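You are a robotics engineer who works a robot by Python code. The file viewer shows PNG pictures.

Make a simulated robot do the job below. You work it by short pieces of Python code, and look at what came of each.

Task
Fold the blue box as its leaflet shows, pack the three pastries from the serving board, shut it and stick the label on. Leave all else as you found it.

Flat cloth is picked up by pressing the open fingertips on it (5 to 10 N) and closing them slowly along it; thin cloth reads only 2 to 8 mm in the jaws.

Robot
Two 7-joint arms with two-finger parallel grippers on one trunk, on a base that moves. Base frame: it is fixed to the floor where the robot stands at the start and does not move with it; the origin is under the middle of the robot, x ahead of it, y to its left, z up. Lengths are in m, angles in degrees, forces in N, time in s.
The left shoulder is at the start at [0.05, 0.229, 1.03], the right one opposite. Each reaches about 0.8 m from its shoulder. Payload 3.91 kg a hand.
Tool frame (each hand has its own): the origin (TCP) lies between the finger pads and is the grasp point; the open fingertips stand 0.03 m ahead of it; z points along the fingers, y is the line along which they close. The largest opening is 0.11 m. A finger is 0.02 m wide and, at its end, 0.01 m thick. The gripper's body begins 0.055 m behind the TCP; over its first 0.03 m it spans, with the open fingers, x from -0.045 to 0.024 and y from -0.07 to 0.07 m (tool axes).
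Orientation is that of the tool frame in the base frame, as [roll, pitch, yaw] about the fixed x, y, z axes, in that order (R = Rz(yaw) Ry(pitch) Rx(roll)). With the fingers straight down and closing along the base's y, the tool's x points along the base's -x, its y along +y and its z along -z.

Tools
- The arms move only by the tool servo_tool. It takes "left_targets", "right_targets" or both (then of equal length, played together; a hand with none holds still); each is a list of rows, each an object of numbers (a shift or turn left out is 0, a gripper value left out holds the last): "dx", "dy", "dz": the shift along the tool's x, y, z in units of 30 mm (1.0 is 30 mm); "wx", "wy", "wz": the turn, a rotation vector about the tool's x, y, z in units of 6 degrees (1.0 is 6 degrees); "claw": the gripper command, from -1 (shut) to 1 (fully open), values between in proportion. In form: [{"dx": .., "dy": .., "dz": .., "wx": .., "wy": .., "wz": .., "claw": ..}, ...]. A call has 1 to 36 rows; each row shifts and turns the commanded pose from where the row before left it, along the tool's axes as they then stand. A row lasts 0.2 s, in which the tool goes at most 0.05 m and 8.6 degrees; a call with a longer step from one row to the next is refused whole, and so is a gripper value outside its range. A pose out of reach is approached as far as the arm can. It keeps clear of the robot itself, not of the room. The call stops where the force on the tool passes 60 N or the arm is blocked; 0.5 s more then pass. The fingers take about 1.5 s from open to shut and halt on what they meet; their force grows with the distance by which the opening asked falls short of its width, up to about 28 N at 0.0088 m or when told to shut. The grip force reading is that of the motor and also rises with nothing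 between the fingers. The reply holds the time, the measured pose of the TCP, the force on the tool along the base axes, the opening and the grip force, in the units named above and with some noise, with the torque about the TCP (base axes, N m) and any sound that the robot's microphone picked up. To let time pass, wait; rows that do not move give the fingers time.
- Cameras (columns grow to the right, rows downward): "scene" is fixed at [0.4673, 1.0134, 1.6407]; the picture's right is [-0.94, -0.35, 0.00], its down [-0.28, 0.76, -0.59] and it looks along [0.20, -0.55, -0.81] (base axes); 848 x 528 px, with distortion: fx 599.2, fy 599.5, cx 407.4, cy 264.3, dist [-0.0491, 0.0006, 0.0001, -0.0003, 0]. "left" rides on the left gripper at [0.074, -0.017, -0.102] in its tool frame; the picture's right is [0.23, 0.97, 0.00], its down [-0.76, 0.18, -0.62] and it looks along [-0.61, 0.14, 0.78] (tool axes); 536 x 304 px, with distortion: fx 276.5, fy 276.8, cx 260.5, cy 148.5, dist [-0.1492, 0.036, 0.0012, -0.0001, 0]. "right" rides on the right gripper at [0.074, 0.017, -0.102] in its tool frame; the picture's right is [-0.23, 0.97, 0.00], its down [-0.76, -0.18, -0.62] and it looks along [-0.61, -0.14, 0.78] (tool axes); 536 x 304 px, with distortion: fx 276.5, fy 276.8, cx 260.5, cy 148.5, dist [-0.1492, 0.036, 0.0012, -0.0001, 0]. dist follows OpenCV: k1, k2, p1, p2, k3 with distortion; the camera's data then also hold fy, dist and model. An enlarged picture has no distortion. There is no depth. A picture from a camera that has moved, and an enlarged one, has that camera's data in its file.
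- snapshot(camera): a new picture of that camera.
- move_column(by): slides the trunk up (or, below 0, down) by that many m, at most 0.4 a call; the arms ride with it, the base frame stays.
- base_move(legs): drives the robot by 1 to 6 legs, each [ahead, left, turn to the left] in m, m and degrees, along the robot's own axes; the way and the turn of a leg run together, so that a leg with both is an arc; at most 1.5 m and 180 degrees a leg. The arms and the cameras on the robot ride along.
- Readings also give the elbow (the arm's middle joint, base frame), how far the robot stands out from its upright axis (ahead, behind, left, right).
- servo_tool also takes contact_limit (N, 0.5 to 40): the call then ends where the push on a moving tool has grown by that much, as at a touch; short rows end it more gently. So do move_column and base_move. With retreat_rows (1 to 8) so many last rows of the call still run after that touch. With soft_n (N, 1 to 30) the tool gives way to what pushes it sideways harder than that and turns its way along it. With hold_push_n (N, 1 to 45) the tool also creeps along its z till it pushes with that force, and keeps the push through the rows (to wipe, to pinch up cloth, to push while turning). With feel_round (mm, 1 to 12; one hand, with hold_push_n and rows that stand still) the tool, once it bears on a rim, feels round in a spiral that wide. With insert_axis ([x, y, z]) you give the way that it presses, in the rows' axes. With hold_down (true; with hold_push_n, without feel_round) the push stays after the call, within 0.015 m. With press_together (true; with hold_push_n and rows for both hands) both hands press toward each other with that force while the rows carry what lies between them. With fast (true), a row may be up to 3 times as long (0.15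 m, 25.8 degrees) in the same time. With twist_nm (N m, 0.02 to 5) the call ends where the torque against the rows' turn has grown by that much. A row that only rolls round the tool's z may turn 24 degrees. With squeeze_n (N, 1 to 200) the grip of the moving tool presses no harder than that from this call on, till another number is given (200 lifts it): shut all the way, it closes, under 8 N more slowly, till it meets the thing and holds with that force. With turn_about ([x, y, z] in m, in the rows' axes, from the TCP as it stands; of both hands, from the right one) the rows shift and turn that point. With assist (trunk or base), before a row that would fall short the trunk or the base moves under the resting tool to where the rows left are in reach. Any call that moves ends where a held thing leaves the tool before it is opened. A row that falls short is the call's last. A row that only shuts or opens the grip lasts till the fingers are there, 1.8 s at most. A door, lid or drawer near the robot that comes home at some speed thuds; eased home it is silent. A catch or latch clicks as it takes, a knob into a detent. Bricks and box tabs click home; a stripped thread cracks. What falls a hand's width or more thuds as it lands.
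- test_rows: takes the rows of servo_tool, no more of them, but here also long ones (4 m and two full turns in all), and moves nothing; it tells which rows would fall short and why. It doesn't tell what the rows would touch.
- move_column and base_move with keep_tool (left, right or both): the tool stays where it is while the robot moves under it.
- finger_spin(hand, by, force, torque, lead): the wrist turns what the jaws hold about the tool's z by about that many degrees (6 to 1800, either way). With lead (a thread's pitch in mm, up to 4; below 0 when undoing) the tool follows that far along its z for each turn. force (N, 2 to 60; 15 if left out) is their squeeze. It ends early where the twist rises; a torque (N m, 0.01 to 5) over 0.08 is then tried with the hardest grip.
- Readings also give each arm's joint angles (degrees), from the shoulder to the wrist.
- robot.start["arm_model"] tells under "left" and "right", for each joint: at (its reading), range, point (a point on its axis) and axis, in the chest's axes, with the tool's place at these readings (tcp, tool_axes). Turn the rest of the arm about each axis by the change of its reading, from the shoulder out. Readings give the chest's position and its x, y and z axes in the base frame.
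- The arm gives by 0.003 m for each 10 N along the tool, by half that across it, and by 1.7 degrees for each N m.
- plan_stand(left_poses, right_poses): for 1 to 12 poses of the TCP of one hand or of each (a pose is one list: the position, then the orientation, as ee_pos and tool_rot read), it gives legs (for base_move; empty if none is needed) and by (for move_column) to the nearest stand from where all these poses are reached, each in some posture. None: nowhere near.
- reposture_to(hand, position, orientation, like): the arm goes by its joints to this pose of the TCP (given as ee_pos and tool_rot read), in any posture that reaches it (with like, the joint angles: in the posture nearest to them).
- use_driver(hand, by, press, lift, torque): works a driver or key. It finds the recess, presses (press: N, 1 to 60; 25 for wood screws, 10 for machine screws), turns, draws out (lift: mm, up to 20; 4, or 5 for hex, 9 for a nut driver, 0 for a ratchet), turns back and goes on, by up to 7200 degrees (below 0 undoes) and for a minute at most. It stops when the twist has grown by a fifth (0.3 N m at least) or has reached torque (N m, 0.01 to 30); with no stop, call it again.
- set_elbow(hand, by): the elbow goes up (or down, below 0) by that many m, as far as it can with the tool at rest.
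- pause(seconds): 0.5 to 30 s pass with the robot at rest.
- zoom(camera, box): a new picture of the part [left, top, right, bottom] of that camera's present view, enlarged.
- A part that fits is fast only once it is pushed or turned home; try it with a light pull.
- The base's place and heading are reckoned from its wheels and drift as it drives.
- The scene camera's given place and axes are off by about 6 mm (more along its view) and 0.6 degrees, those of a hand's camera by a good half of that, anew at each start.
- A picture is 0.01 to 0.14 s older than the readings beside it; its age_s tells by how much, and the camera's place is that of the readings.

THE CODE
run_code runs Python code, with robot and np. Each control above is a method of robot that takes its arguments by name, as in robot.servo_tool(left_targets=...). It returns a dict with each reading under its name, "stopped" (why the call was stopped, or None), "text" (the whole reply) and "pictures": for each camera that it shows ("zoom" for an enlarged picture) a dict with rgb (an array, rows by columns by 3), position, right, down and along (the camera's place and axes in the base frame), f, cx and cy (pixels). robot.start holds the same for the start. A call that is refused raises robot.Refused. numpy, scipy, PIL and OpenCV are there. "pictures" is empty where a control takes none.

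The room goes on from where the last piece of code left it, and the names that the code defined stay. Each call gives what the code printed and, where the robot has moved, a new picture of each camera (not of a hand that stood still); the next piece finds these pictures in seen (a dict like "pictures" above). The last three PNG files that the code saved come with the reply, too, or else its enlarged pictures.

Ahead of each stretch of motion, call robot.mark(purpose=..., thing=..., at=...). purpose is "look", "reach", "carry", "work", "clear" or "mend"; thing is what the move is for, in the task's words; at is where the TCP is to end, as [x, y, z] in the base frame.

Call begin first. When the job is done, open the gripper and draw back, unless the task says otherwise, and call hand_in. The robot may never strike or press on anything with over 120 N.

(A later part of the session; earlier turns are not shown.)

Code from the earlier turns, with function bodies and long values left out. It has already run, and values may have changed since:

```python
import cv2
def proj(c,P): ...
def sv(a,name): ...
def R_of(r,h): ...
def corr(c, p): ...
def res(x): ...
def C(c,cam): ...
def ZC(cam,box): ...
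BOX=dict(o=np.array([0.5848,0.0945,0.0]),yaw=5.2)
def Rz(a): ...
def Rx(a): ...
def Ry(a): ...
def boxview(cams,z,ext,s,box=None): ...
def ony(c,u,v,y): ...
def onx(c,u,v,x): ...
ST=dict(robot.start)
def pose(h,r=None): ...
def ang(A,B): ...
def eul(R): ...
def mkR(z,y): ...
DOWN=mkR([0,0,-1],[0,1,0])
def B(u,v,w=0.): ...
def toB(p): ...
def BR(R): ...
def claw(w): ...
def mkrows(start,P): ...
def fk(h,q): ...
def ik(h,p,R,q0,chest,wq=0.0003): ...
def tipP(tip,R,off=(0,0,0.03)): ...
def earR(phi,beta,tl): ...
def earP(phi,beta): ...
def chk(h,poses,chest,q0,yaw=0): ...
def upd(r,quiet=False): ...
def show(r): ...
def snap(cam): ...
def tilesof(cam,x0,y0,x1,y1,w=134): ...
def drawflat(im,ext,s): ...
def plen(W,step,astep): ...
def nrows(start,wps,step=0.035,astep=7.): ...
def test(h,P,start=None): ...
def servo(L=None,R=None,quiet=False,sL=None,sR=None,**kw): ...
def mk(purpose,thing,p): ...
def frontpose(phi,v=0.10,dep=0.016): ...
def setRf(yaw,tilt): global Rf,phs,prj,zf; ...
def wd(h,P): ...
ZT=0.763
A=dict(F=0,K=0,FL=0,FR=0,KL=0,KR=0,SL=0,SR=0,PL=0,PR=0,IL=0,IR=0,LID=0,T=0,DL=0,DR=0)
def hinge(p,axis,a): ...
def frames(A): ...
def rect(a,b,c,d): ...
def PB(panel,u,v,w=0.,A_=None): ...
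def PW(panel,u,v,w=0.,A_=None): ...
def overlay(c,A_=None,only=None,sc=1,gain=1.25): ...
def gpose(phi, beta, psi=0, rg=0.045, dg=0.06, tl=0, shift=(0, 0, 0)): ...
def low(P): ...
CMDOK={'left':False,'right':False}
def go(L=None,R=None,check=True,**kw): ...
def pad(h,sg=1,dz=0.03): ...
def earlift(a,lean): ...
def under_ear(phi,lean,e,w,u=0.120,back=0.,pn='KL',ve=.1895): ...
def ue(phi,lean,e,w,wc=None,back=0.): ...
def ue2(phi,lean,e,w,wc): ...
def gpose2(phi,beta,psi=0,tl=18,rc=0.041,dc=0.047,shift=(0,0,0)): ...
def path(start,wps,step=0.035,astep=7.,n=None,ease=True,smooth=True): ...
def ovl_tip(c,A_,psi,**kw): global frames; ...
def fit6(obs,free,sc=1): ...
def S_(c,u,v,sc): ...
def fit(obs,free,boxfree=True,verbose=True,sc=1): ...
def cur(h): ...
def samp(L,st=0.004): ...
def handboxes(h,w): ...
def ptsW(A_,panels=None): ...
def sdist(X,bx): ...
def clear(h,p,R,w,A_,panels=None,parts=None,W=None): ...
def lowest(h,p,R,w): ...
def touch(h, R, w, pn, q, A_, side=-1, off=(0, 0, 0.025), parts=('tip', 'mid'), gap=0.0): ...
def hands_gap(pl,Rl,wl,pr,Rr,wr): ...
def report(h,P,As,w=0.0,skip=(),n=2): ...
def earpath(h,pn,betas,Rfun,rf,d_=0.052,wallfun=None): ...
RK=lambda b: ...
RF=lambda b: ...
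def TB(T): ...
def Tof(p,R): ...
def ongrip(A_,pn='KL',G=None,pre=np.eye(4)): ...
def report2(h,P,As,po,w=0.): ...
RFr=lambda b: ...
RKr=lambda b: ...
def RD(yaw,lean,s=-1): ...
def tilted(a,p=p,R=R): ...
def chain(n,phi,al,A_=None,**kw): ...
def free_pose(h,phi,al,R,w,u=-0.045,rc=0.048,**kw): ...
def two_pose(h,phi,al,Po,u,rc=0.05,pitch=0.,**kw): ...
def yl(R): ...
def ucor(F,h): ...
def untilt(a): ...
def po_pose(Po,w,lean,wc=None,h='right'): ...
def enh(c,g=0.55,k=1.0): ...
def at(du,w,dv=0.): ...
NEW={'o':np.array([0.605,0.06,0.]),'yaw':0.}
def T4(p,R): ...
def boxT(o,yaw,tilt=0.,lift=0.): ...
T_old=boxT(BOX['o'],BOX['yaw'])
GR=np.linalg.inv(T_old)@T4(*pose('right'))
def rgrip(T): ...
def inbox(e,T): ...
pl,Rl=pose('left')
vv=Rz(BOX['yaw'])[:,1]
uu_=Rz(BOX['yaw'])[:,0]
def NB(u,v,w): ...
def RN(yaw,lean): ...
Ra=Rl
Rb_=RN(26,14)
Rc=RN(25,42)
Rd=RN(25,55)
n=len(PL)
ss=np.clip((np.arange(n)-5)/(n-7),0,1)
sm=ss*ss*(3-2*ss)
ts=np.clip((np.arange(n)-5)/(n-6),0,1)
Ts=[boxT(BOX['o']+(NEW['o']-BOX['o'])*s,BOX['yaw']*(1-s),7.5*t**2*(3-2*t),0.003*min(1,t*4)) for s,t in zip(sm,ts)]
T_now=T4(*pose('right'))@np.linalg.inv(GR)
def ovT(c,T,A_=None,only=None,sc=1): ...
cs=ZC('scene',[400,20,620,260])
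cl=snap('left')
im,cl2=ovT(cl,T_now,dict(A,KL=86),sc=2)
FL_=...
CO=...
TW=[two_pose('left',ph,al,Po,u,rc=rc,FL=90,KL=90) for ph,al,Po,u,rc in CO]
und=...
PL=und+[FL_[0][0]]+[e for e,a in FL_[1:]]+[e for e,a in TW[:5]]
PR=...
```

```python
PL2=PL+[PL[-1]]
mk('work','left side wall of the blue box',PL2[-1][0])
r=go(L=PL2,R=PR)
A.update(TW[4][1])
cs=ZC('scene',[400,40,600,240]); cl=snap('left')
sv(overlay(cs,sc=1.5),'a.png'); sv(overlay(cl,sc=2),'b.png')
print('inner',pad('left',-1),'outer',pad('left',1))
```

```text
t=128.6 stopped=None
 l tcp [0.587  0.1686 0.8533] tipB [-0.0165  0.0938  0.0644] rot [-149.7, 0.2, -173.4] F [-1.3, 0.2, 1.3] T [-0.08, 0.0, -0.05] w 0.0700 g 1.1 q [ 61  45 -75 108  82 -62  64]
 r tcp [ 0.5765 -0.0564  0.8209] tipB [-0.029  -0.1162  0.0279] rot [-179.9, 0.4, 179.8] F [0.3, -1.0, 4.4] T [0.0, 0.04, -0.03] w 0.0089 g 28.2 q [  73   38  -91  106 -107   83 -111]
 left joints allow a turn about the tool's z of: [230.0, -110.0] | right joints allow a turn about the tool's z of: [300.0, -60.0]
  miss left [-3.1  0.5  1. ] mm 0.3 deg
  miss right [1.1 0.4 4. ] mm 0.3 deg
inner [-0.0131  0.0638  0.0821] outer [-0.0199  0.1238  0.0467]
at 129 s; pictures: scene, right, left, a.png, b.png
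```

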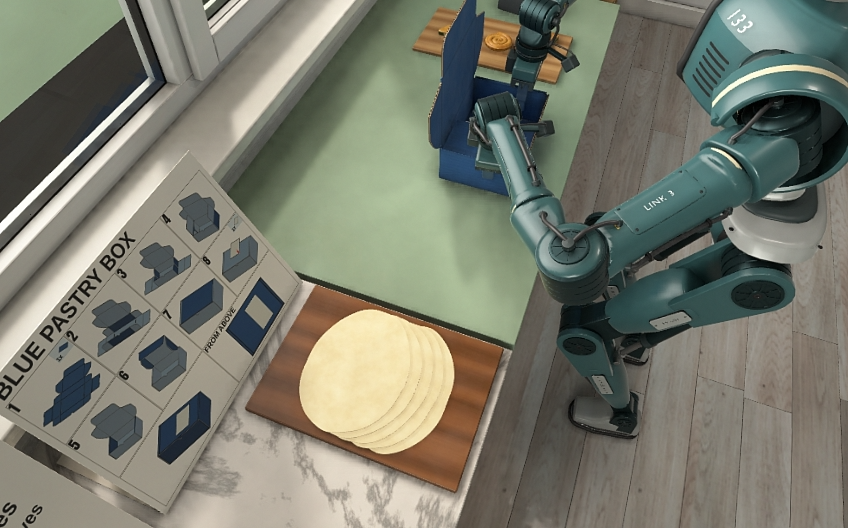

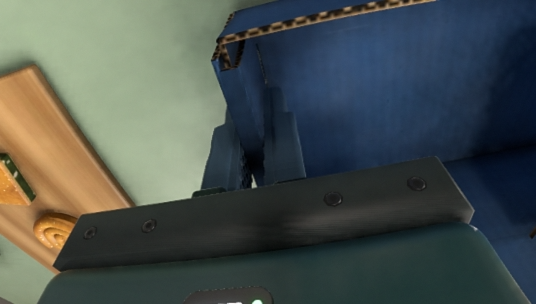

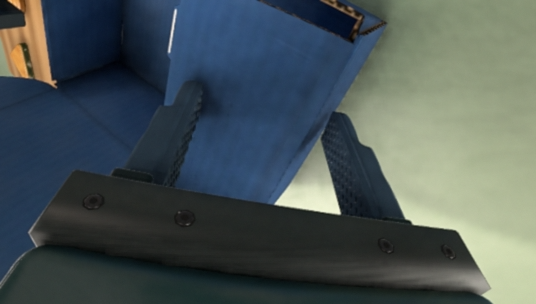

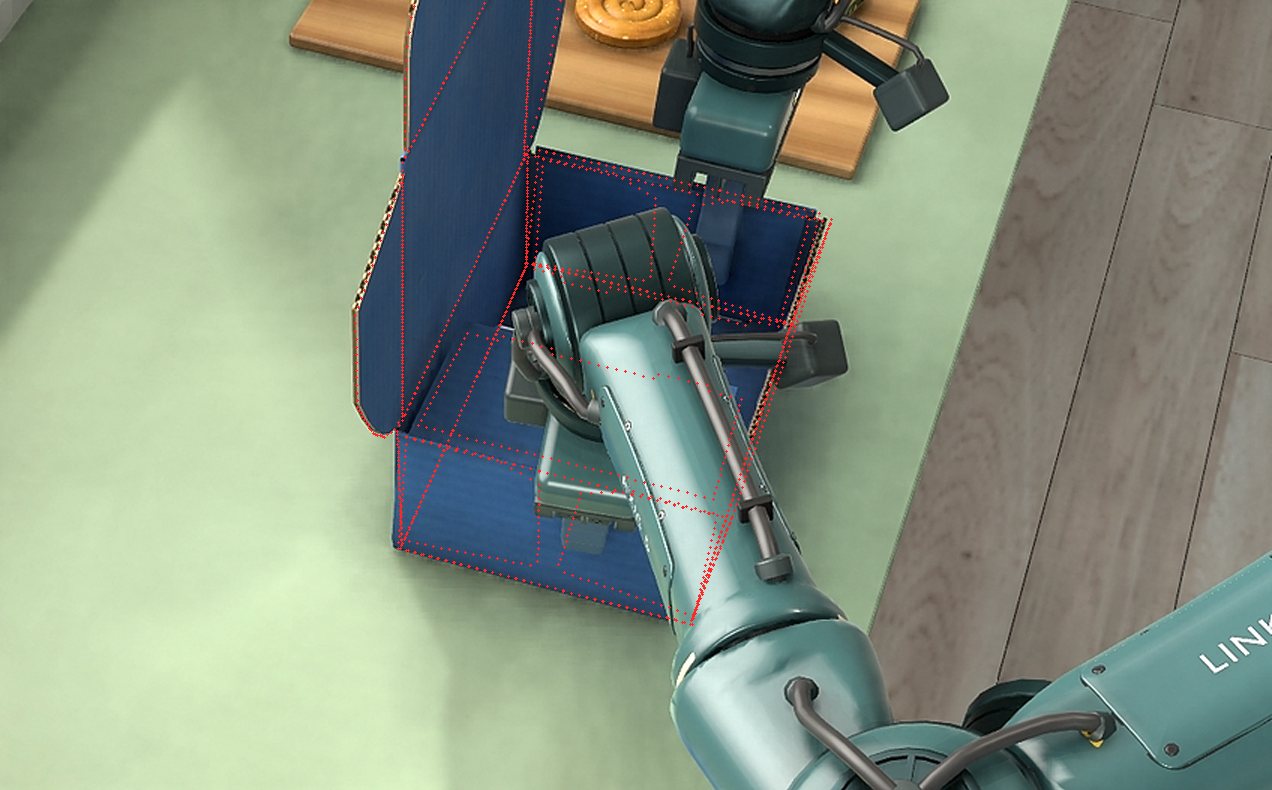

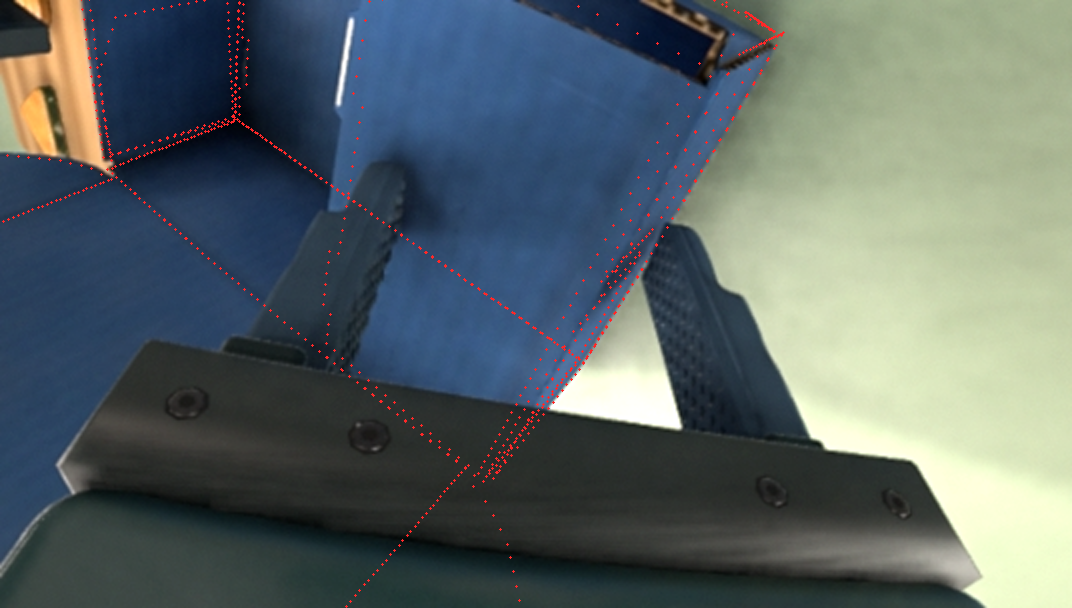

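```python
Pb=np.array([-0.005,0.1222,0.0085])
P=[e for e,a in TW[5:]]+[po_pose(Pb+[0,0,.0015],.035,2,.034,'left'),po_pose(Pb,.028,0,.024,'left'),po_pose(Pb,.022,0,.014,'left'),po_pose(Pb,.017,0,.005,'left'),po_pose(Pb,.013,0,0,'left'),po_pose(Pb,.0105,0,0,'left'),po_pose(Pb,.0105,0,0,'left')]
mk('work','left inner wall of the blue box',P[-1][0])
r=go(L=P)
A.update(SL=90,PL=90,IL=90,FL=90,KL=90)
print('inner',pad('left',-1),'outer',pad('left',1))
cz=ZC('left',[170,10,400,190]); sv(cv2.resize(enh(cz,.7),None,fx=2,fy=2,interpolation=cv2.INTER_CUBIC).clip(0,255),'a.png')
```

```text
t=131.7 stopped=None
 l tcp [0.6009 0.1753 0.8059] tipB [-0.0043  0.1156  0.0129] rot [179.9, 0.2, 179.8] F [-1.3, 2.3, 11.2] T [0.03, 0.18, -0.38] w 0.0088 g 28.0 q [ 70  29 -88  96  71 -84  67]
 r tcp [ 0.5759 -0.0584  0.8207] tipB [-0.0297 -0.1183  0.0277] rot [-179.8, 0.3, 179.6] F [1.9, -2.7, 3.7] T [-0.04, 0.01, -0.2] w 0.0089 g 27.8 q [  73   38  -91  106 -107   83 -111]
 left joints allow a turn about the tool's z of: [240.0, -110.0]
  miss left [ 0.6 -1.4  4.6] mm 0.4 deg
inner [-0.0043  0.1112  0.0129] outer [-0.0043  0.12    0.0129]
at 132 s; pictures: scene, left, a.png
```

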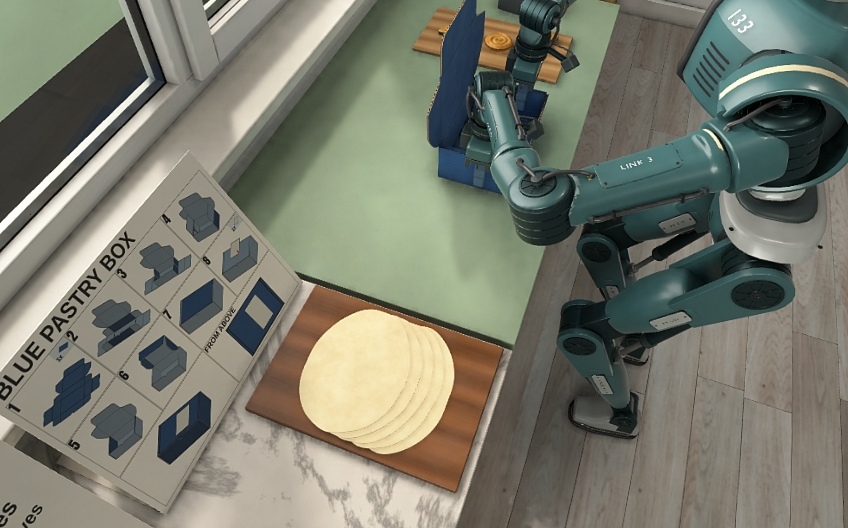

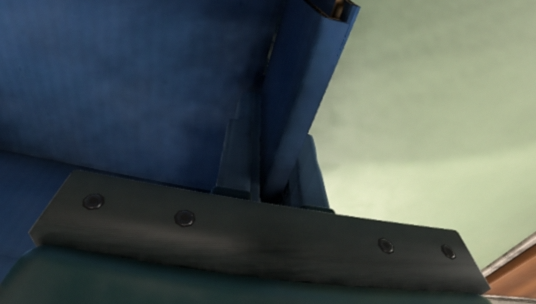

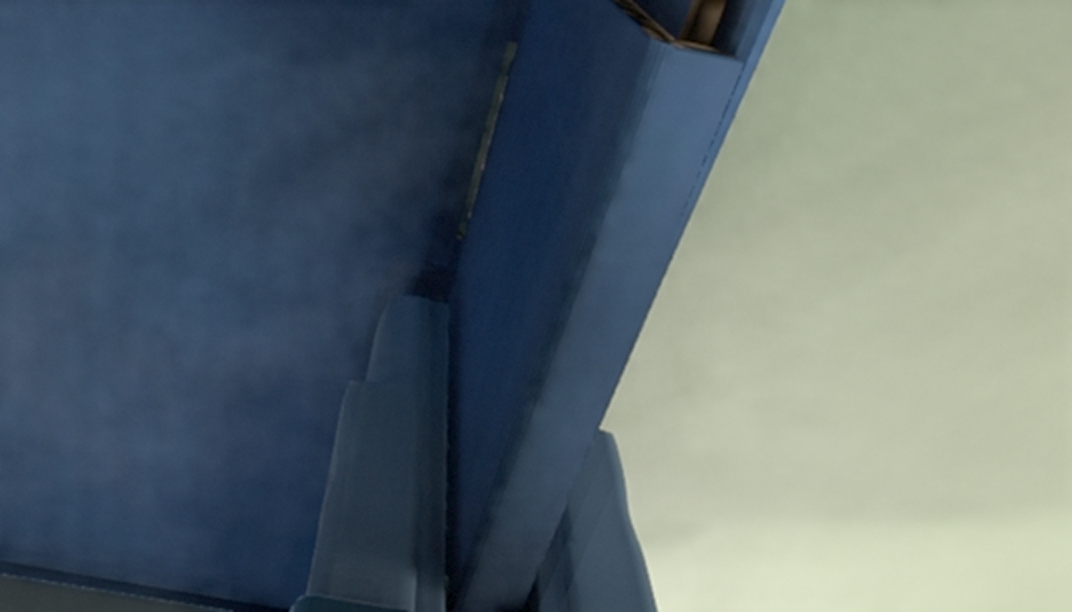

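```python
Rv=BR(DOWN); vw=0.1160
def atl(u,w): return tipP(B(u,vw,w),Rv)
P=[(atl(-0.004,0.012),Rv,0.022),(atl(-0.004,0.0135),Rv,0.022)]+path((atl(-0.004,0.0135),Rv),[(atl(0,0.086),Rv,0.022)],n=4)+[(atl(0.001,0.089),Rv,0.),(atl(0.002,0.086),Rv,0.)]
mk('reach','top of the left side wall of the blue box',P[-1][0])
r=go(L=P)
P=[(atl(0.002,w),Rv,0.) for w in (0.082,0.079,0.076,0.073,0.070,0.067)]
mk('work','top of the left side wall of the blue box',atl(0.002,0.076))
r=go(L=P,contact_limit=20)
```

```text
t=133.6 stopped=None
 l tcp [0.6078 0.1752 0.8791] tipB [0.0026 0.1153 0.0861] rot [-179.9, 0.2, -179.8] F [0.1, -0.4, 0.5] T [-0.01, -0.01, 0.0] w 0.0002 g 22.3 q [ 77  30 -84  99  78 -91  68]
 r tcp [ 0.5759 -0.0579  0.8207] tipB [-0.0296 -0.1178  0.0277] rot [-179.8, 0.4, 179.8] F [0.1, -1.9, 4.9] T [-0.05, -0.01, -0.06] w 0.0089 g 27.5 q [  73   38  -91  106 -107   83 -111]
 left joints allow a turn about the tool's z of: [240.0, -110.0]
  miss left [ 0.5 -0.6  0.1] mm 0.2 deg
t=135.5 stopped=stopped in row 6 (left hand): the force on the tool changed by as much as was asked; the commanded pose now lies on the row's line, as far along as the tool got
 l tcp [0.609  0.1765 0.8718] tipB [0.0038 0.1166 0.0788] rot [-179.9, 0.1, -179.8] F [-0.2, 0.7, 3.2] T [0.03, 0.05, -0.02] w 0.0002 g 22.1 q [ 76  30 -84  98  77 -90  68]
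 r tcp [ 0.5767 -0.0566  0.8213] tipB [-0.0288 -0.1164  0.0283] rot [-179.9, 0.4, 179.8] F [-0.9, -0.2, 0.6] T [0.03, 0.02, 0.05] w 0.0089 g 28.1 q [  73   38  -91  106 -107   83 -111]
 left joints allow a turn about the tool's z of: [240.0, -110.0] | stopped in row 6 (left hand): the force on the tool changed by as much as was asked; the commanded pose now lies on the row's line, as far along as the tool got
  miss left [ 1.7  0.7 11.8] mm 0.2 deg
at 135 s; pictures: scene, left
```

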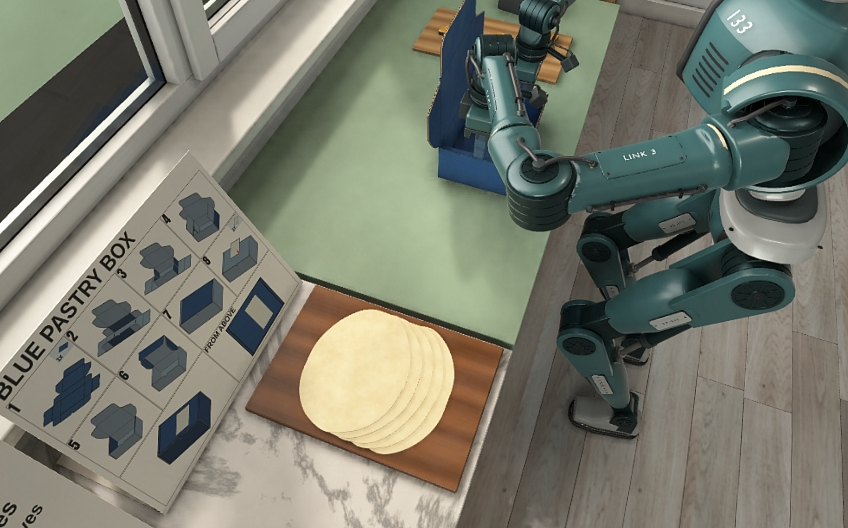

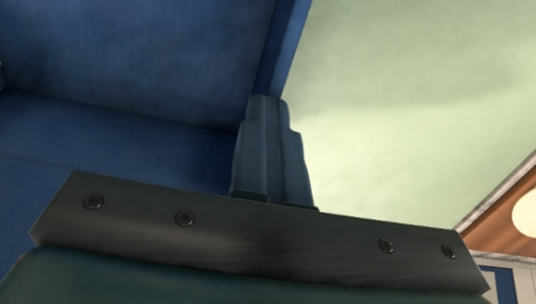

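```python
print(r['text'][-300:])
def avg(cam,box,n=3):
    zs=[ZC(cam,box) for i in range(n)]; c=dict(zs[0]); c['rgb']=np.mean([np.asarray(z['rgb']).astype(float) for z in zs],0).clip(0,255).astype(np.uint8); return c
def big(c,g=0.7,k=1.,sc=2): return cv2.resize(enh(c,g,k),None,fx=sc,fy=sc,interpolation=cv2.INTER_CUBIC).clip(0,255)
cl=snap('left'); cr=snap('right')
print(proj(cl,[B(-0.04,0.112,0),B(0.04,0.112,0)]),proj(cr,[B(-0.04,0.112,0),B(0.04,0.112,0)]))
z=avg('left',[190,0,350,130]); sv(big(z,.6,1.2),'a.png')
z2=avg('right',[430,0,536,160]); sv(big(z2,.6,1.3),'b.png')
z3=avg('scene',[425,130,525,205]); sv(big(z3,.7,1.1,1),'c.png')
```

```text
0.295, 0.427, 0.465]
chest position: [0.1557, 0.0816, 1.1297]
chest axes: [[1.0, -0.0009, 0.0003], [0.0009, 1.0, 0.0], [-0.0003, 0.0, 1.0]]
stopped in row 6 (left hand): the force on the tool changed by as much as was asked; the commanded pose now lies on the row's line, as far along as the tool got
[[276.6615   1.485 ]
 [252.2158  98.5973]] [[653.6604 -20.5042]
 [563.6523 105.0904]]
at 135 s; pictures: a.png, b.png, c.png
```

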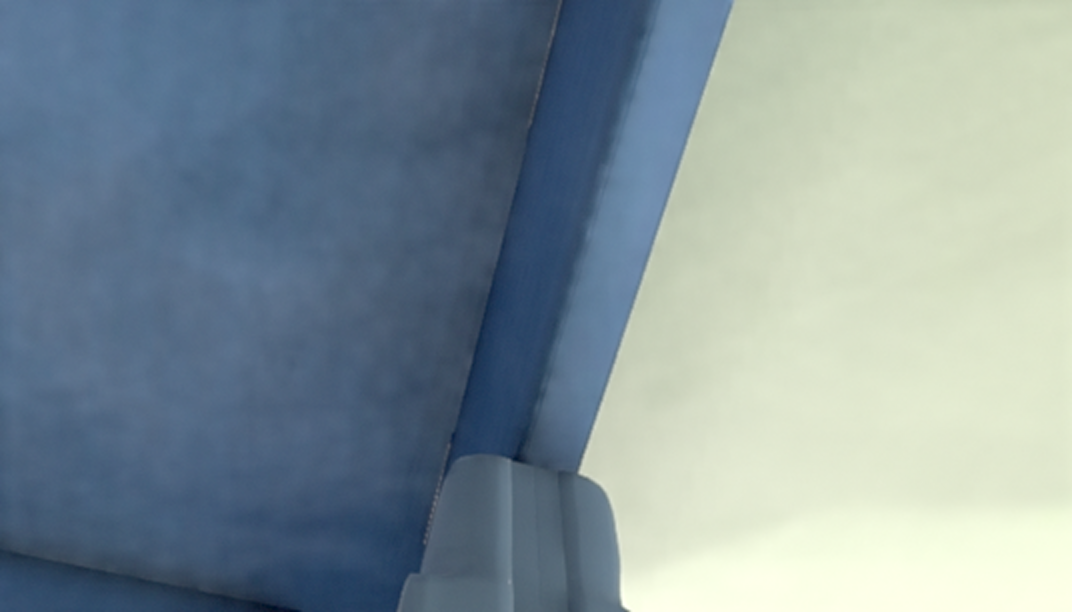

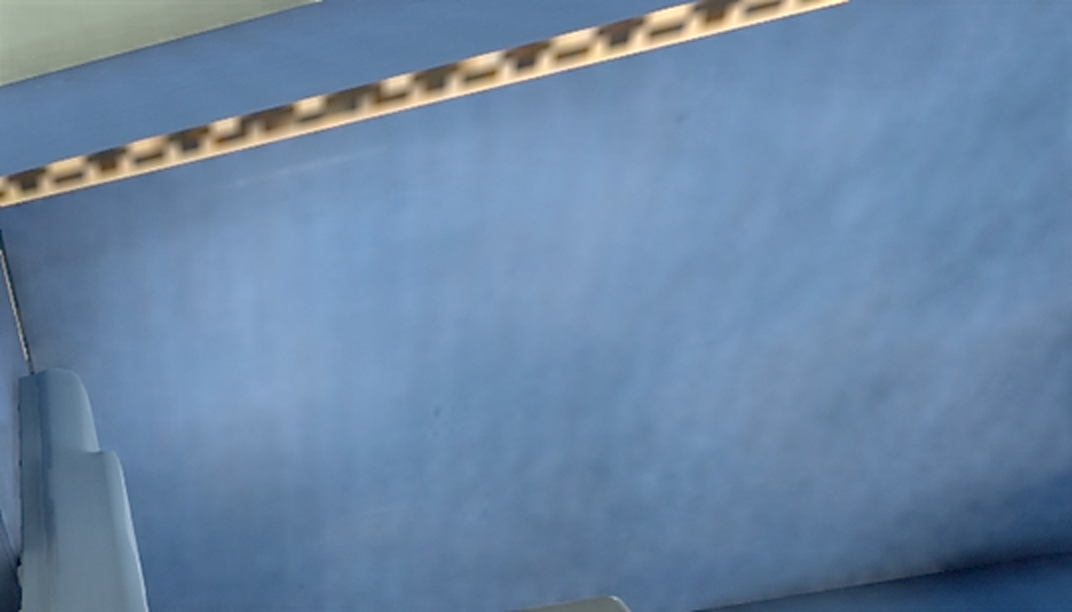

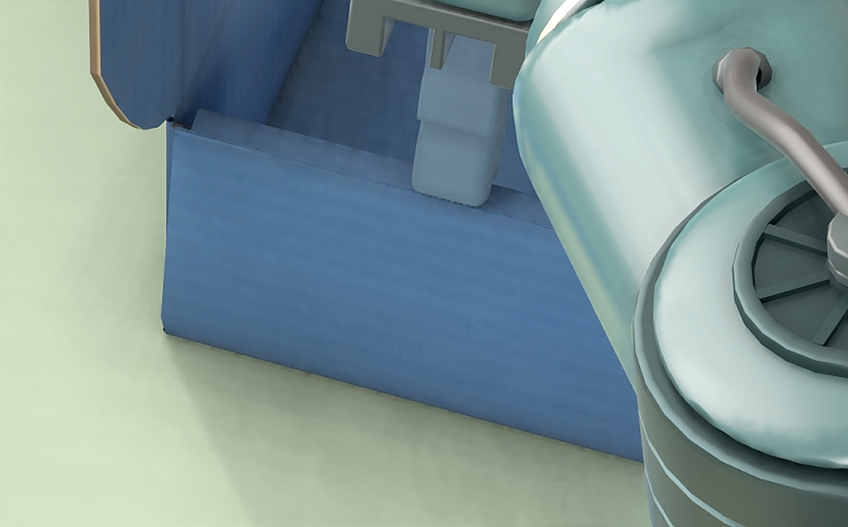

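```python
p,R=pose('left'); CMDOK['left']=False
P=[(p+[0,0,-d],R,0.) for d in (0.004,0.008,0.011,0.0135,0.015,0.015)]
mk('work','top of the left side wall of the blue box',p)
r=go(L=P)
z=avg('left',[190,0,350,130]); sv(big(z,.6,1.2),'a.png')
```

```text
t=136.7 stopped=None
 l tcp [0.6086 0.174  0.8712] tipB [0.0033 0.1143 0.0782] rot [179.8, 0.0, -179.7] F [-1.2, 2.0, 30.4] T [0.07, 0.33, 0.0] w 0.0002 g 22.1 q [ 76  30 -84  98  77 -91  68]
 r tcp [ 0.5763 -0.0567  0.8214] tipB [-0.0292 -0.1166  0.0284] rot [-179.8, 0.4, 179.6] F [1.9, -0.1, -1.5] T [0.02, 0.08, -0.07] w 0.0089 g 28.3 q [  73   38  -91  106 -106   83 -111]
 left joints allow a turn about the tool's z of: [240.0, -110.0]
  miss left [-0.4 -2.5 14.4] mm 0.3 deg
at 137 s; pictures: scene, a.png
```

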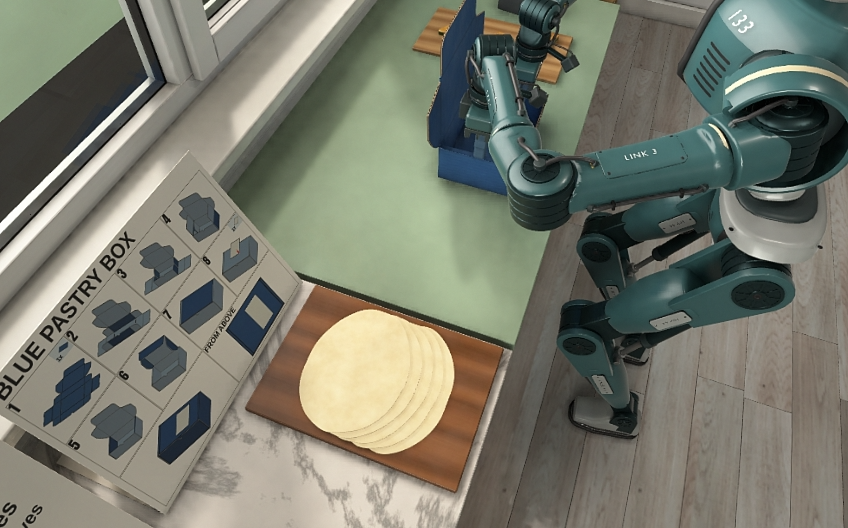

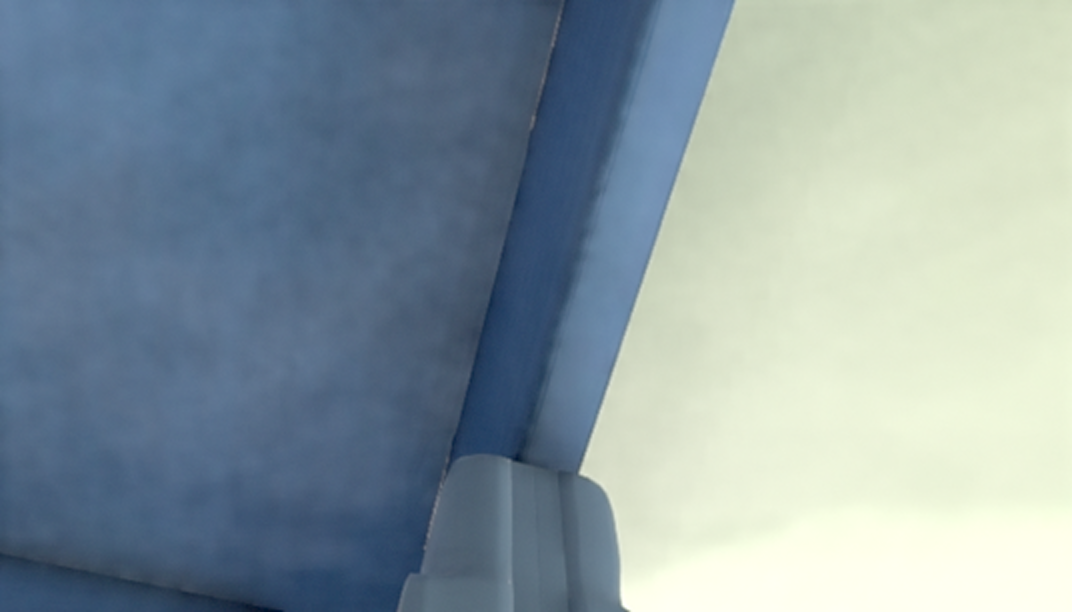

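```python
p,R=pose('left'); c0=cur('left'); tip=p+R[:,2]*0.03; tipc=c0[0]+c0[1][:,2]*0.03; print((tipc-tip)*1000)
P=[]
for ln,d in((3,.0135),(7,.0125),(11,.012),(13,.012),(13,.012)):
    Rr=RD(0,-ln,1); t=tipc.copy(); t[2]=tip[2]-d; t[1]-=0.0005; P.append((tipP(t,Rr),Rr,0.))
mk('work','top of the left side wall of the blue box',P[-1][0])
r=go(L=P)
z=avg('left',[150,0,350,150]); sv(big(z,.6,1.2),'a.png')
```

```text
[  0.4531   2.3431 -14.4001]
t=137.9 stopped=None
 l tcp [0.609  0.1678 0.8711] tipB [0.0038 0.1153 0.079 ] rot [166.0, 0.3, -179.5] F [-2.5, 4.6, 27.7] T [0.37, -0.07, 0.02] w 0.0002 g 21.9 q [  78   21  -89   92   75 -101   72]
 r tcp [ 0.5757 -0.0585  0.8206] tipB [-0.0298 -0.1184  0.0276] rot [-179.8, 0.4, 179.5] F [2.0, -0.8, -2.1] T [0.01, 0.31, -0.07] w 0.0089 g 27.9 q [  73   38  -91  106 -106   83 -111]
 left joints allow a turn about the tool's z of: [240.0, -100.0]
  miss left [-0.1 -1.4 12.7] mm 1.1 deg
at 138 s; pictures: scene, left, a.png
```

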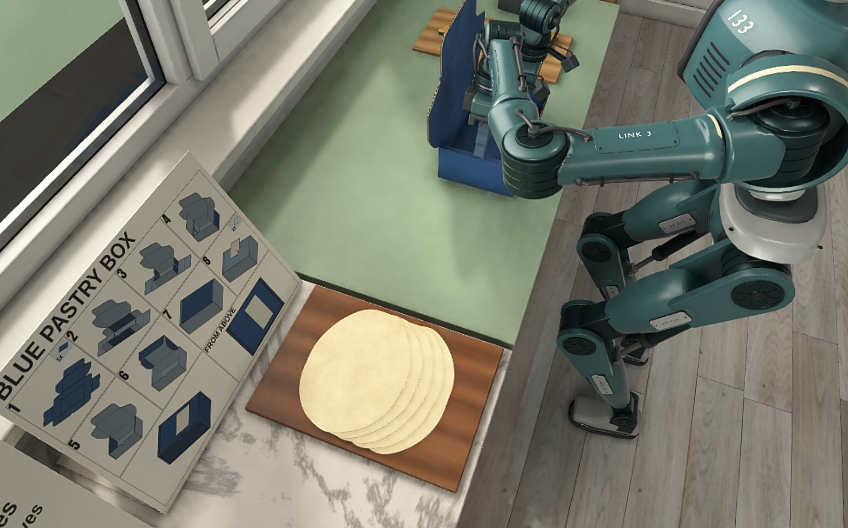

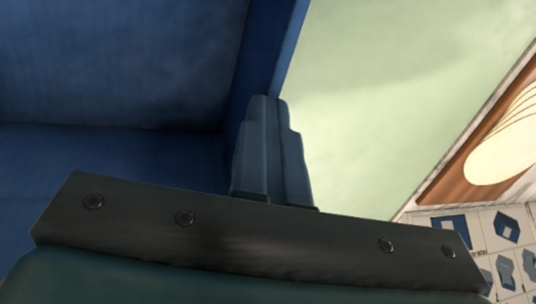

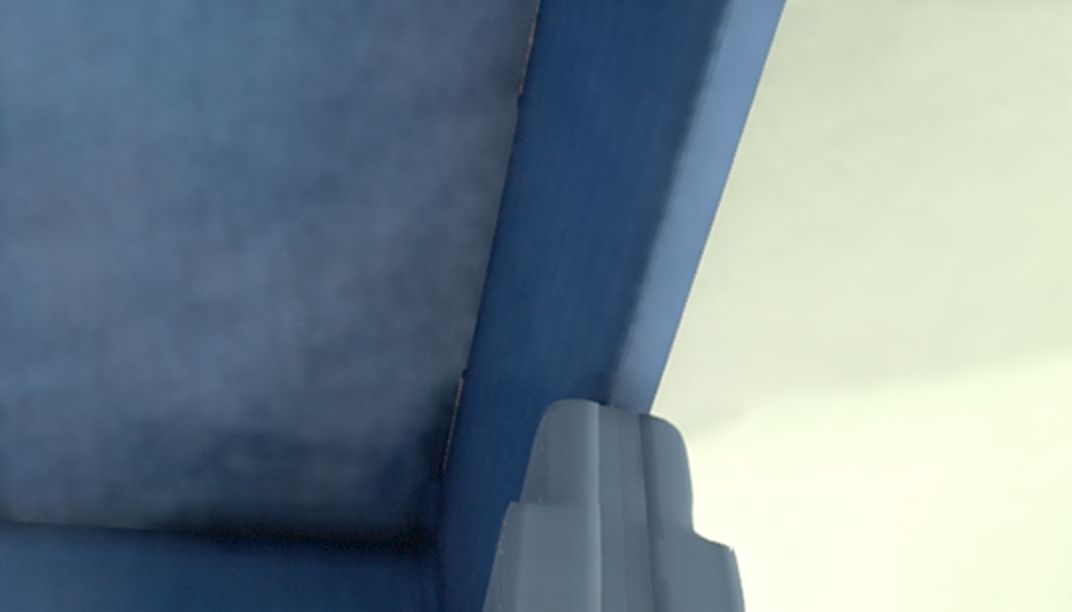

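```python
cl=snap('left'); q=proj(cl,[B(-0.04,0.112,0),B(0.04,0.112,0)]); print(q, toB(cl['position']))
z=avg('left',[q[1][0]-30,q[1][1]-22,q[1][0]+30,q[1][1]+22],6); sv(big(z,.6,1.7),'a.png')
z2=avg('left',[q[0][0]-40,0,q[0][0]+40,46],6); sv(big(z2,.6,1.6),'b.png')
z3=avg('scene',[470,75,560,135],4); sv(big(z3,.6,1.3,1.5),'c.png')
```

```text
[[255.0269  -5.4067]
 [233.273   95.6208]] [-0.0697  0.0609  0.1987]
at 138 s; pictures: a.png, b.png, c.png
```

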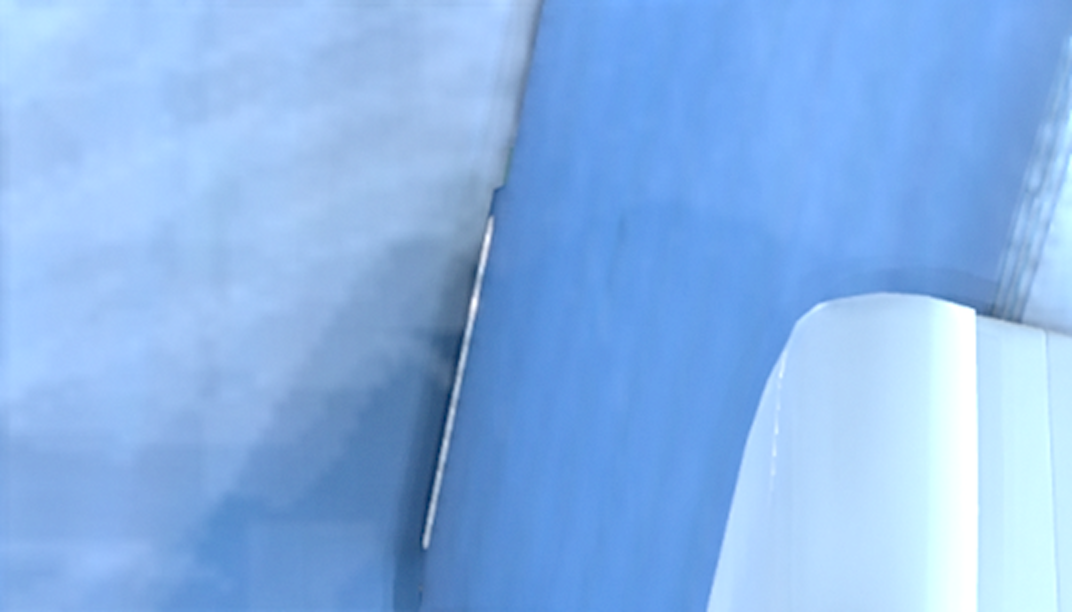

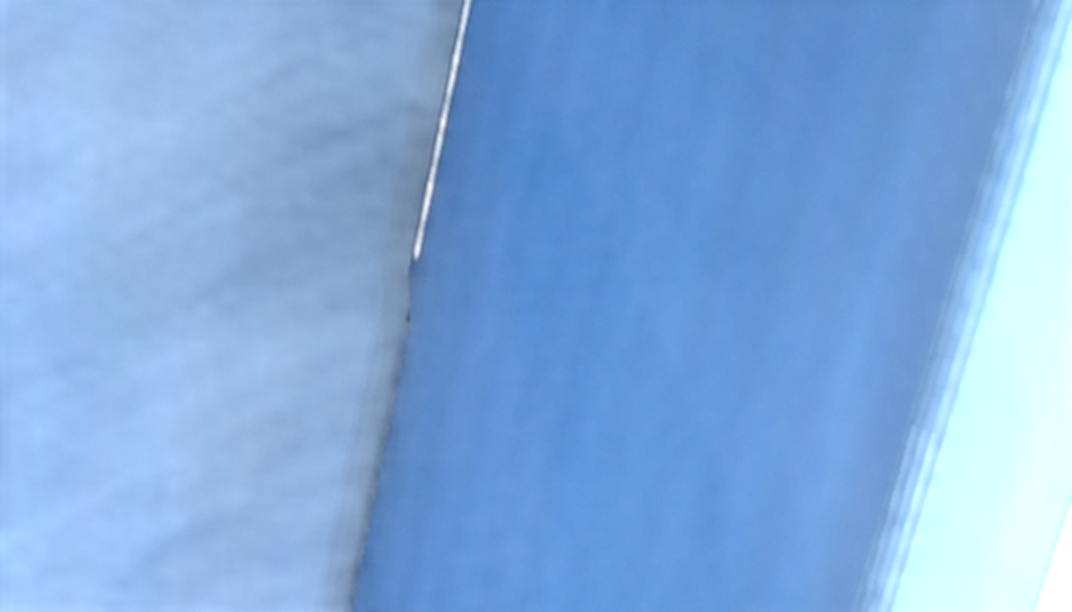

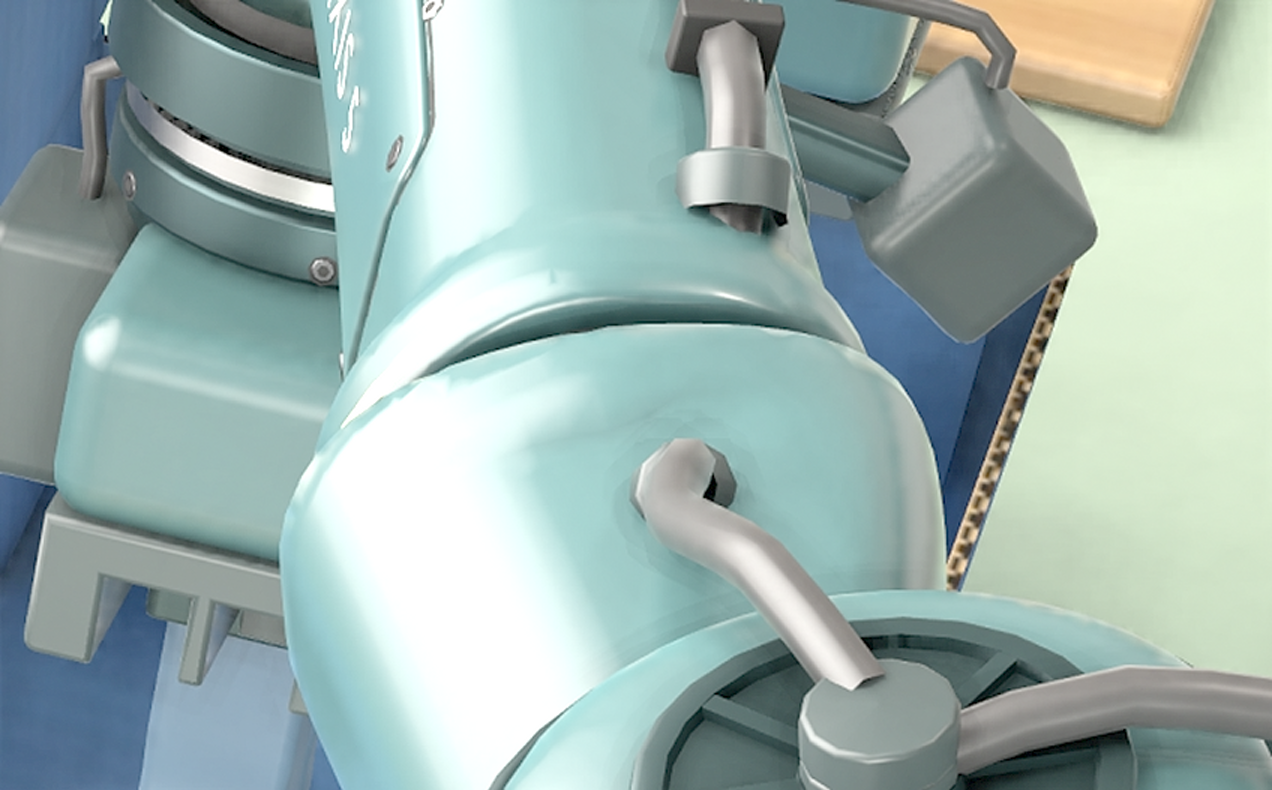

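```python
pr,Rr0=pose('right'); tr=toB(pr+Rr0[:,2]*.03); Rv=BR(DOWN)
p,R=pose('left'); c0=cur('left'); tip=p+R[:,2]*0.03; tipc=c0[0]+c0[1][:,2]*0.03
PLh=[]
for ln,d in((11,.010),(7,.008),(3,.007),(0,.007)):
    Rr=RD(0,-ln,1); t=tipc.copy(); t[2]=0.8412-d; PLh.append((tipP(t,Rr),Rr,0.))
def tp(u,v,w,R,wd_=None): return (tipP(B(u,v,w),R),R,wd_)
Rp=RD(8,44)
PR=[tp(tr[0],tr[1]+.001,tr[2],Rv,.022)]*2
PR+=path(PR[-1][:2],[tp(tr[0]+.002,tr[1]+.001,0.06,Rv,.022),tp(tr[0]+.006,tr[1]+.006,0.092,RD(1,4),.022),tp(-0.015,-0.06,0.095,RD(3,17),0.),tp(-0.006,0.03,0.05,RD(6,36),0.),tp(-0.002,0.092,0.013,Rp,0.)],step=.035)
report('right',PR,[A]*len(PR),n=2)
e=tp(-0.002,0.104,0.011,Rp,0.); report('right',[e],[A],n=4); print(hands_gap(*PLh[-1][:2],0.,e[0],e[1],0.))
test('right',PR+[e],cur('right')); print(wd('right',PR))
q=chk('right',[x[:2] for x in PR[2::2]+[e]],np.array(ST['chest position']),np.array(ST['right_joint angles']))
```

```text
[-0.03  -0.117  0.028] IR/mid+ 6 PR/mid+ 6 SR/mid- 6 | low 31 | hands 85
[-0.03  -0.117  0.028] IR/mid+ 6 PR/mid+ 6 SR/mid- 6 | low 31 | hands 85
[-0.029 -0.117  0.046] IR/mid+ 6 PR/mid+ 6 SR/mid- 6 | low 49 | hands 80
[-0.026 -0.115  0.08 ] PR/tip- 6 SR/tip- 6 FR/tip- 9 | low 82 | hands 82
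[-0.021 -0.102  0.093] IR/tip- 15 PR/tip- 15 SR/tip- 17 | low 95 | hands 78
[-0.016 -0.071  0.095] IR/tip- 35 PR/tip- 35 FR/tip- 41 | low 95 | hands 58
[-0.013 -0.041  0.091] LID/motor 55 DR/motor 57 T/motor 58 | low 91 | hands 39
[-0.009 -0.01   0.075] IR/rail 46 PR/rail 46 SR/rail 48 | low 73 | hands 23
[-0.007  0.019  0.056] IR/rail 37 PR/rail 37 SR/rail 42 | low 54 | hands 10
[-0.005  0.05   0.039] base/tip- 33 IR/rail 42 PR/rail 42 | low 36 | hands -4
[-0.003  0.079  0.021] base/tip- 14 IL/tip+ 25 FL/tip+ 29 | low 17 | hands -8
[-0.002  0.092  0.013] base/tip- 6 IL/tip+ 12 FL/tip+ 16 | low 9 | hands -9
[-0.002  0.104  0.011] IL/tip+ 0 FL/tip+ 4 base/tip- 4 KL/tip+ 6 SL/tip+ 7 | low 7 | hands -2
(np.float64(0.005), 'rail')
right 13 every row is in reach
[0.401 0.401 0.397 0.391 0.391 0.396 0.4   0.407 0.417 0.429 0.444 0.451]
  err 0.0mm 0.0deg q [  75   39  -90  107 -104   85 -112] elbow [ 0.45 -0.33  1.06] wrist [ 0.58 -0.06  1.03]
  err 0.0mm 0.0deg q [  77   41  -84  108  -97   83 -113] elbow [ 0.44 -0.34  1.08] wrist [ 0.58 -0.07  1.07]
  err 0.0mm 0.0deg q [  72   38  -80  106  -97   72 -112] elbow [ 0.45 -0.33  1.05] wrist [ 0.59 -0.06  1.06]
  err 0.0mm 0.0deg q [  63   34  -80  102 -100   58 -113] elbow [ 0.45 -0.31  1.01] wrist [ 0.59 -0.04  1.  ]
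  err 0.0mm 0.0deg q [  57   27  -80   94 -104   46 -114] elbow [ 0.44 -0.27  0.98] wrist [ 0.58 -0.01  0.95]
  err 0.0mm 0.0deg q [  55   23  -81   91 -106   44 -113] elbow [ 0.45 -0.25  0.97] wrist [0.58 0.01 0.93]
at 138 s; pictures: scene
```

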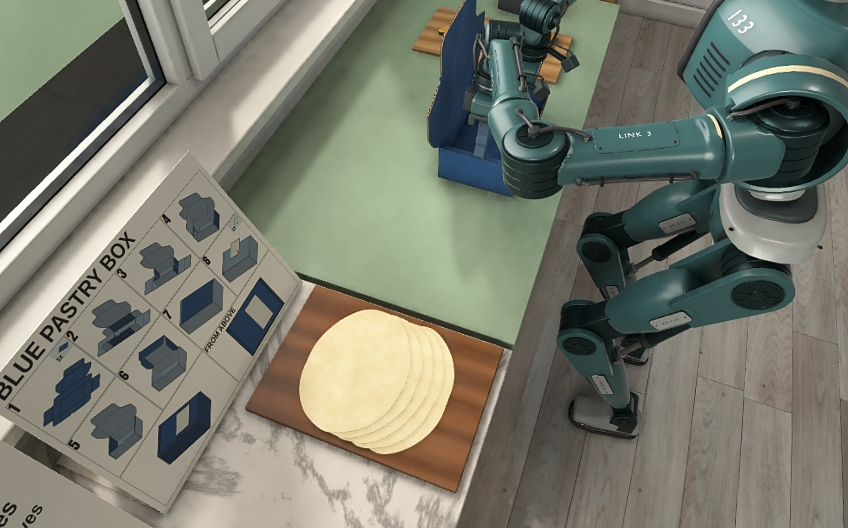

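```python
W=ptsW(A,None); res=[]
for ln in (44,48,52,56):
  for yw in (-5,0,8):
    for sp in (-45,-30,-15,0,15,30,45):
        Rq=RD(yw,ln)@Rz(sp); e=tp(0.0,0.102,0.014,Rq,0.)
        cs_=[c for c in clear('right',e[0],e[1],0.,A,W=W) if not c[2].startswith(('tip','mid'))]
        g=hands_gap(*PLh[-1][:2],0.,e[0],e[1],0.)
        res.append((min(g[0],cs_[0][0]),ln,yw,sp,g,cs_[0]))
for x in sorted(res,key=lambda x:-x[0])[:8]: print(x)
```

```text
(np.float64(0.016), 52, -5, 30, (np.float64(0.02), 'rail'), (np.float64(0.016), 'base', 'rail'))
(np.float64(0.0159), 52, -5, 15, (np.float64(0.02), 'rail'), (np.float64(0.0159), 'base', 'rail'))
(np.float64(0.0159), 52, 0, 30, (np.float64(0.02), 'rail'), (np.float64(0.0159), 'base', 'rail'))
(np.float64(0.0159), 52, 8, 15, (np.float64(0.019), 'rail'), (np.float64(0.0159), 'base', 'rail'))
(np.float64(0.0158), 52, 0, 15, (np.float64(0.02), 'rail'), (np.float64(0.0158), 'base', 'rail'))
(np.float64(0.015), 48, 0, 0, (np.float64(0.015), 'rail'), (np.float64(0.0164), 'F', 'cam'))
(np.float64(0.0135), 52, 8, 30, (np.float64(0.02), 'rail'), (np.float64(0.0135), 'F', 'rail'))
(np.float64(0.013), 48, -5, 0, (np.float64(0.013), 'rail'), (np.float64(0.0164), 'F', 'cam'))
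at 138 s; pictures: none, as the robot has not moved
```

```python
Rp=RD(0,51)@Rz(15)
PR=[tp(tr[0],tr[1]+.001,tr[2],Rv,.022)]*2
PR+=path(PR[-1][:2],[tp(tr[0]+.002,tr[1]+.001,0.06,Rv,.022),tp(tr[0]+.006,tr[1]+.006,0.092,RD(0,4),.022),tp(-0.015,-0.06,0.095,RD(0,20)@Rz(5),0.),tp(-0.006,0.02,0.052,RD(0,42)@Rz(12),0.),tp(0,0.088,0.016,Rp,0.)],step=.035)
for e in PR[3:]: print(toB(e[0]+e[1][:,2]*.03).round(3),clear('right',e[0],e[1],e[2],A,W=W)[0],hands_gap(*PLh[-1][:2],0.,e[0],e[1],e[2]))
vs=[v for v in np.arange(0.095,0.11,0.0005) if clear('right',*tp(0,v,0.014,Rp,0.),A,['IL'])[0][0]<=0.0003]; vc=vs[0]; print('contact at',vc)
mk('mend','left inner wall of the blue box',PR[-1][0])
r=go(L=PLh,R=PR)
cr=snap('right'); sv(overlay(cr,sc=2,only=['base','IL']),'a.png')
q=proj(cr,[B(-0.04,0.112,0),B(0.04,0.112,0)]); print(q)
z=avg('right',[q[0][0]-50,max(0,q[0][1]-35),q[0][0]+50,max(0,q[0][1]-35)+70],4); sv(big(z,.6,1.5),'b.png')
```

```text
[-0.026 -0.115  0.08 ] (np.float64(0.006), 'PR', 'tip-') (np.float64(0.115), 'rail')
[-0.022 -0.104  0.093] (np.float64(0.0146), 'IR', 'tip-') (np.float64(0.113), 'rail')
[-0.018 -0.081  0.094] (np.float64(0.026), 'IR', 'tip-') (np.float64(0.1), 'rail')
[-0.015 -0.057  0.095] (np.float64(0.0475), 'IR', 'mid-') (np.float64(0.086), 'rail')
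[-0.012 -0.034  0.088] (np.float64(0.0495), 'LID', 'motor') (np.float64(0.074), 'rail')
[-0.009 -0.011  0.072] (np.float64(0.0302), 'IR', 'rail') (np.float64(0.063), 'rail')
[-0.007  0.014  0.055] (np.float64(0.0187), 'IR', 'rail') (np.float64(0.049), 'rail')
[-0.004  0.044  0.039] (np.float64(0.0191), 'IR', 'rail') (np.float64(0.031), 'rail')
[-0.001  0.074  0.023] (np.float64(0.0141), 'base', 'tip-') (np.float64(0.025), 'rail')
[-0.     0.088  0.016] (np.float64(0.0067), 'base', 'tip-') (np.float64(0.025), 'rail')
contact at 0.10450000000000001
t=140.9 stopped=None
 l tcp [0.6083 0.1742 0.8715] tipB [0.003  0.1144 0.0785] rot [179.9, 0.0, -179.9] F [0.6, 2.6, 15.8] T [0.04, 0.15, 0.02] w 0.0002 g 21.8 q [ 75  29 -83  98  77 -91  68]
 r tcp [0.606  0.1274 0.7981] tipB [0.0006 0.091  0.0163] rot [129.7, -11.8, 170.5] F [-0.3, 0.8, -0.7] T [0.0, 0.01, 0.0] w 0.0000 g 22.0 q [  51   25  -75   86  -88   45 -124]
 left joints allow a turn about the tool's z of: [240.0, -110.0] | right joints allow a turn about the tool's z of: [300.0, -40.0]
  miss left [-0.8 -1.7  7.3] mm 0.1 deg
  miss right [0.6 2.9 0.2] mm 0.3 deg
[[229.2823  27.4394]
 [289.198  127.6202]]
at 141 s; pictures: scene, right, left, a.png, b.png
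```

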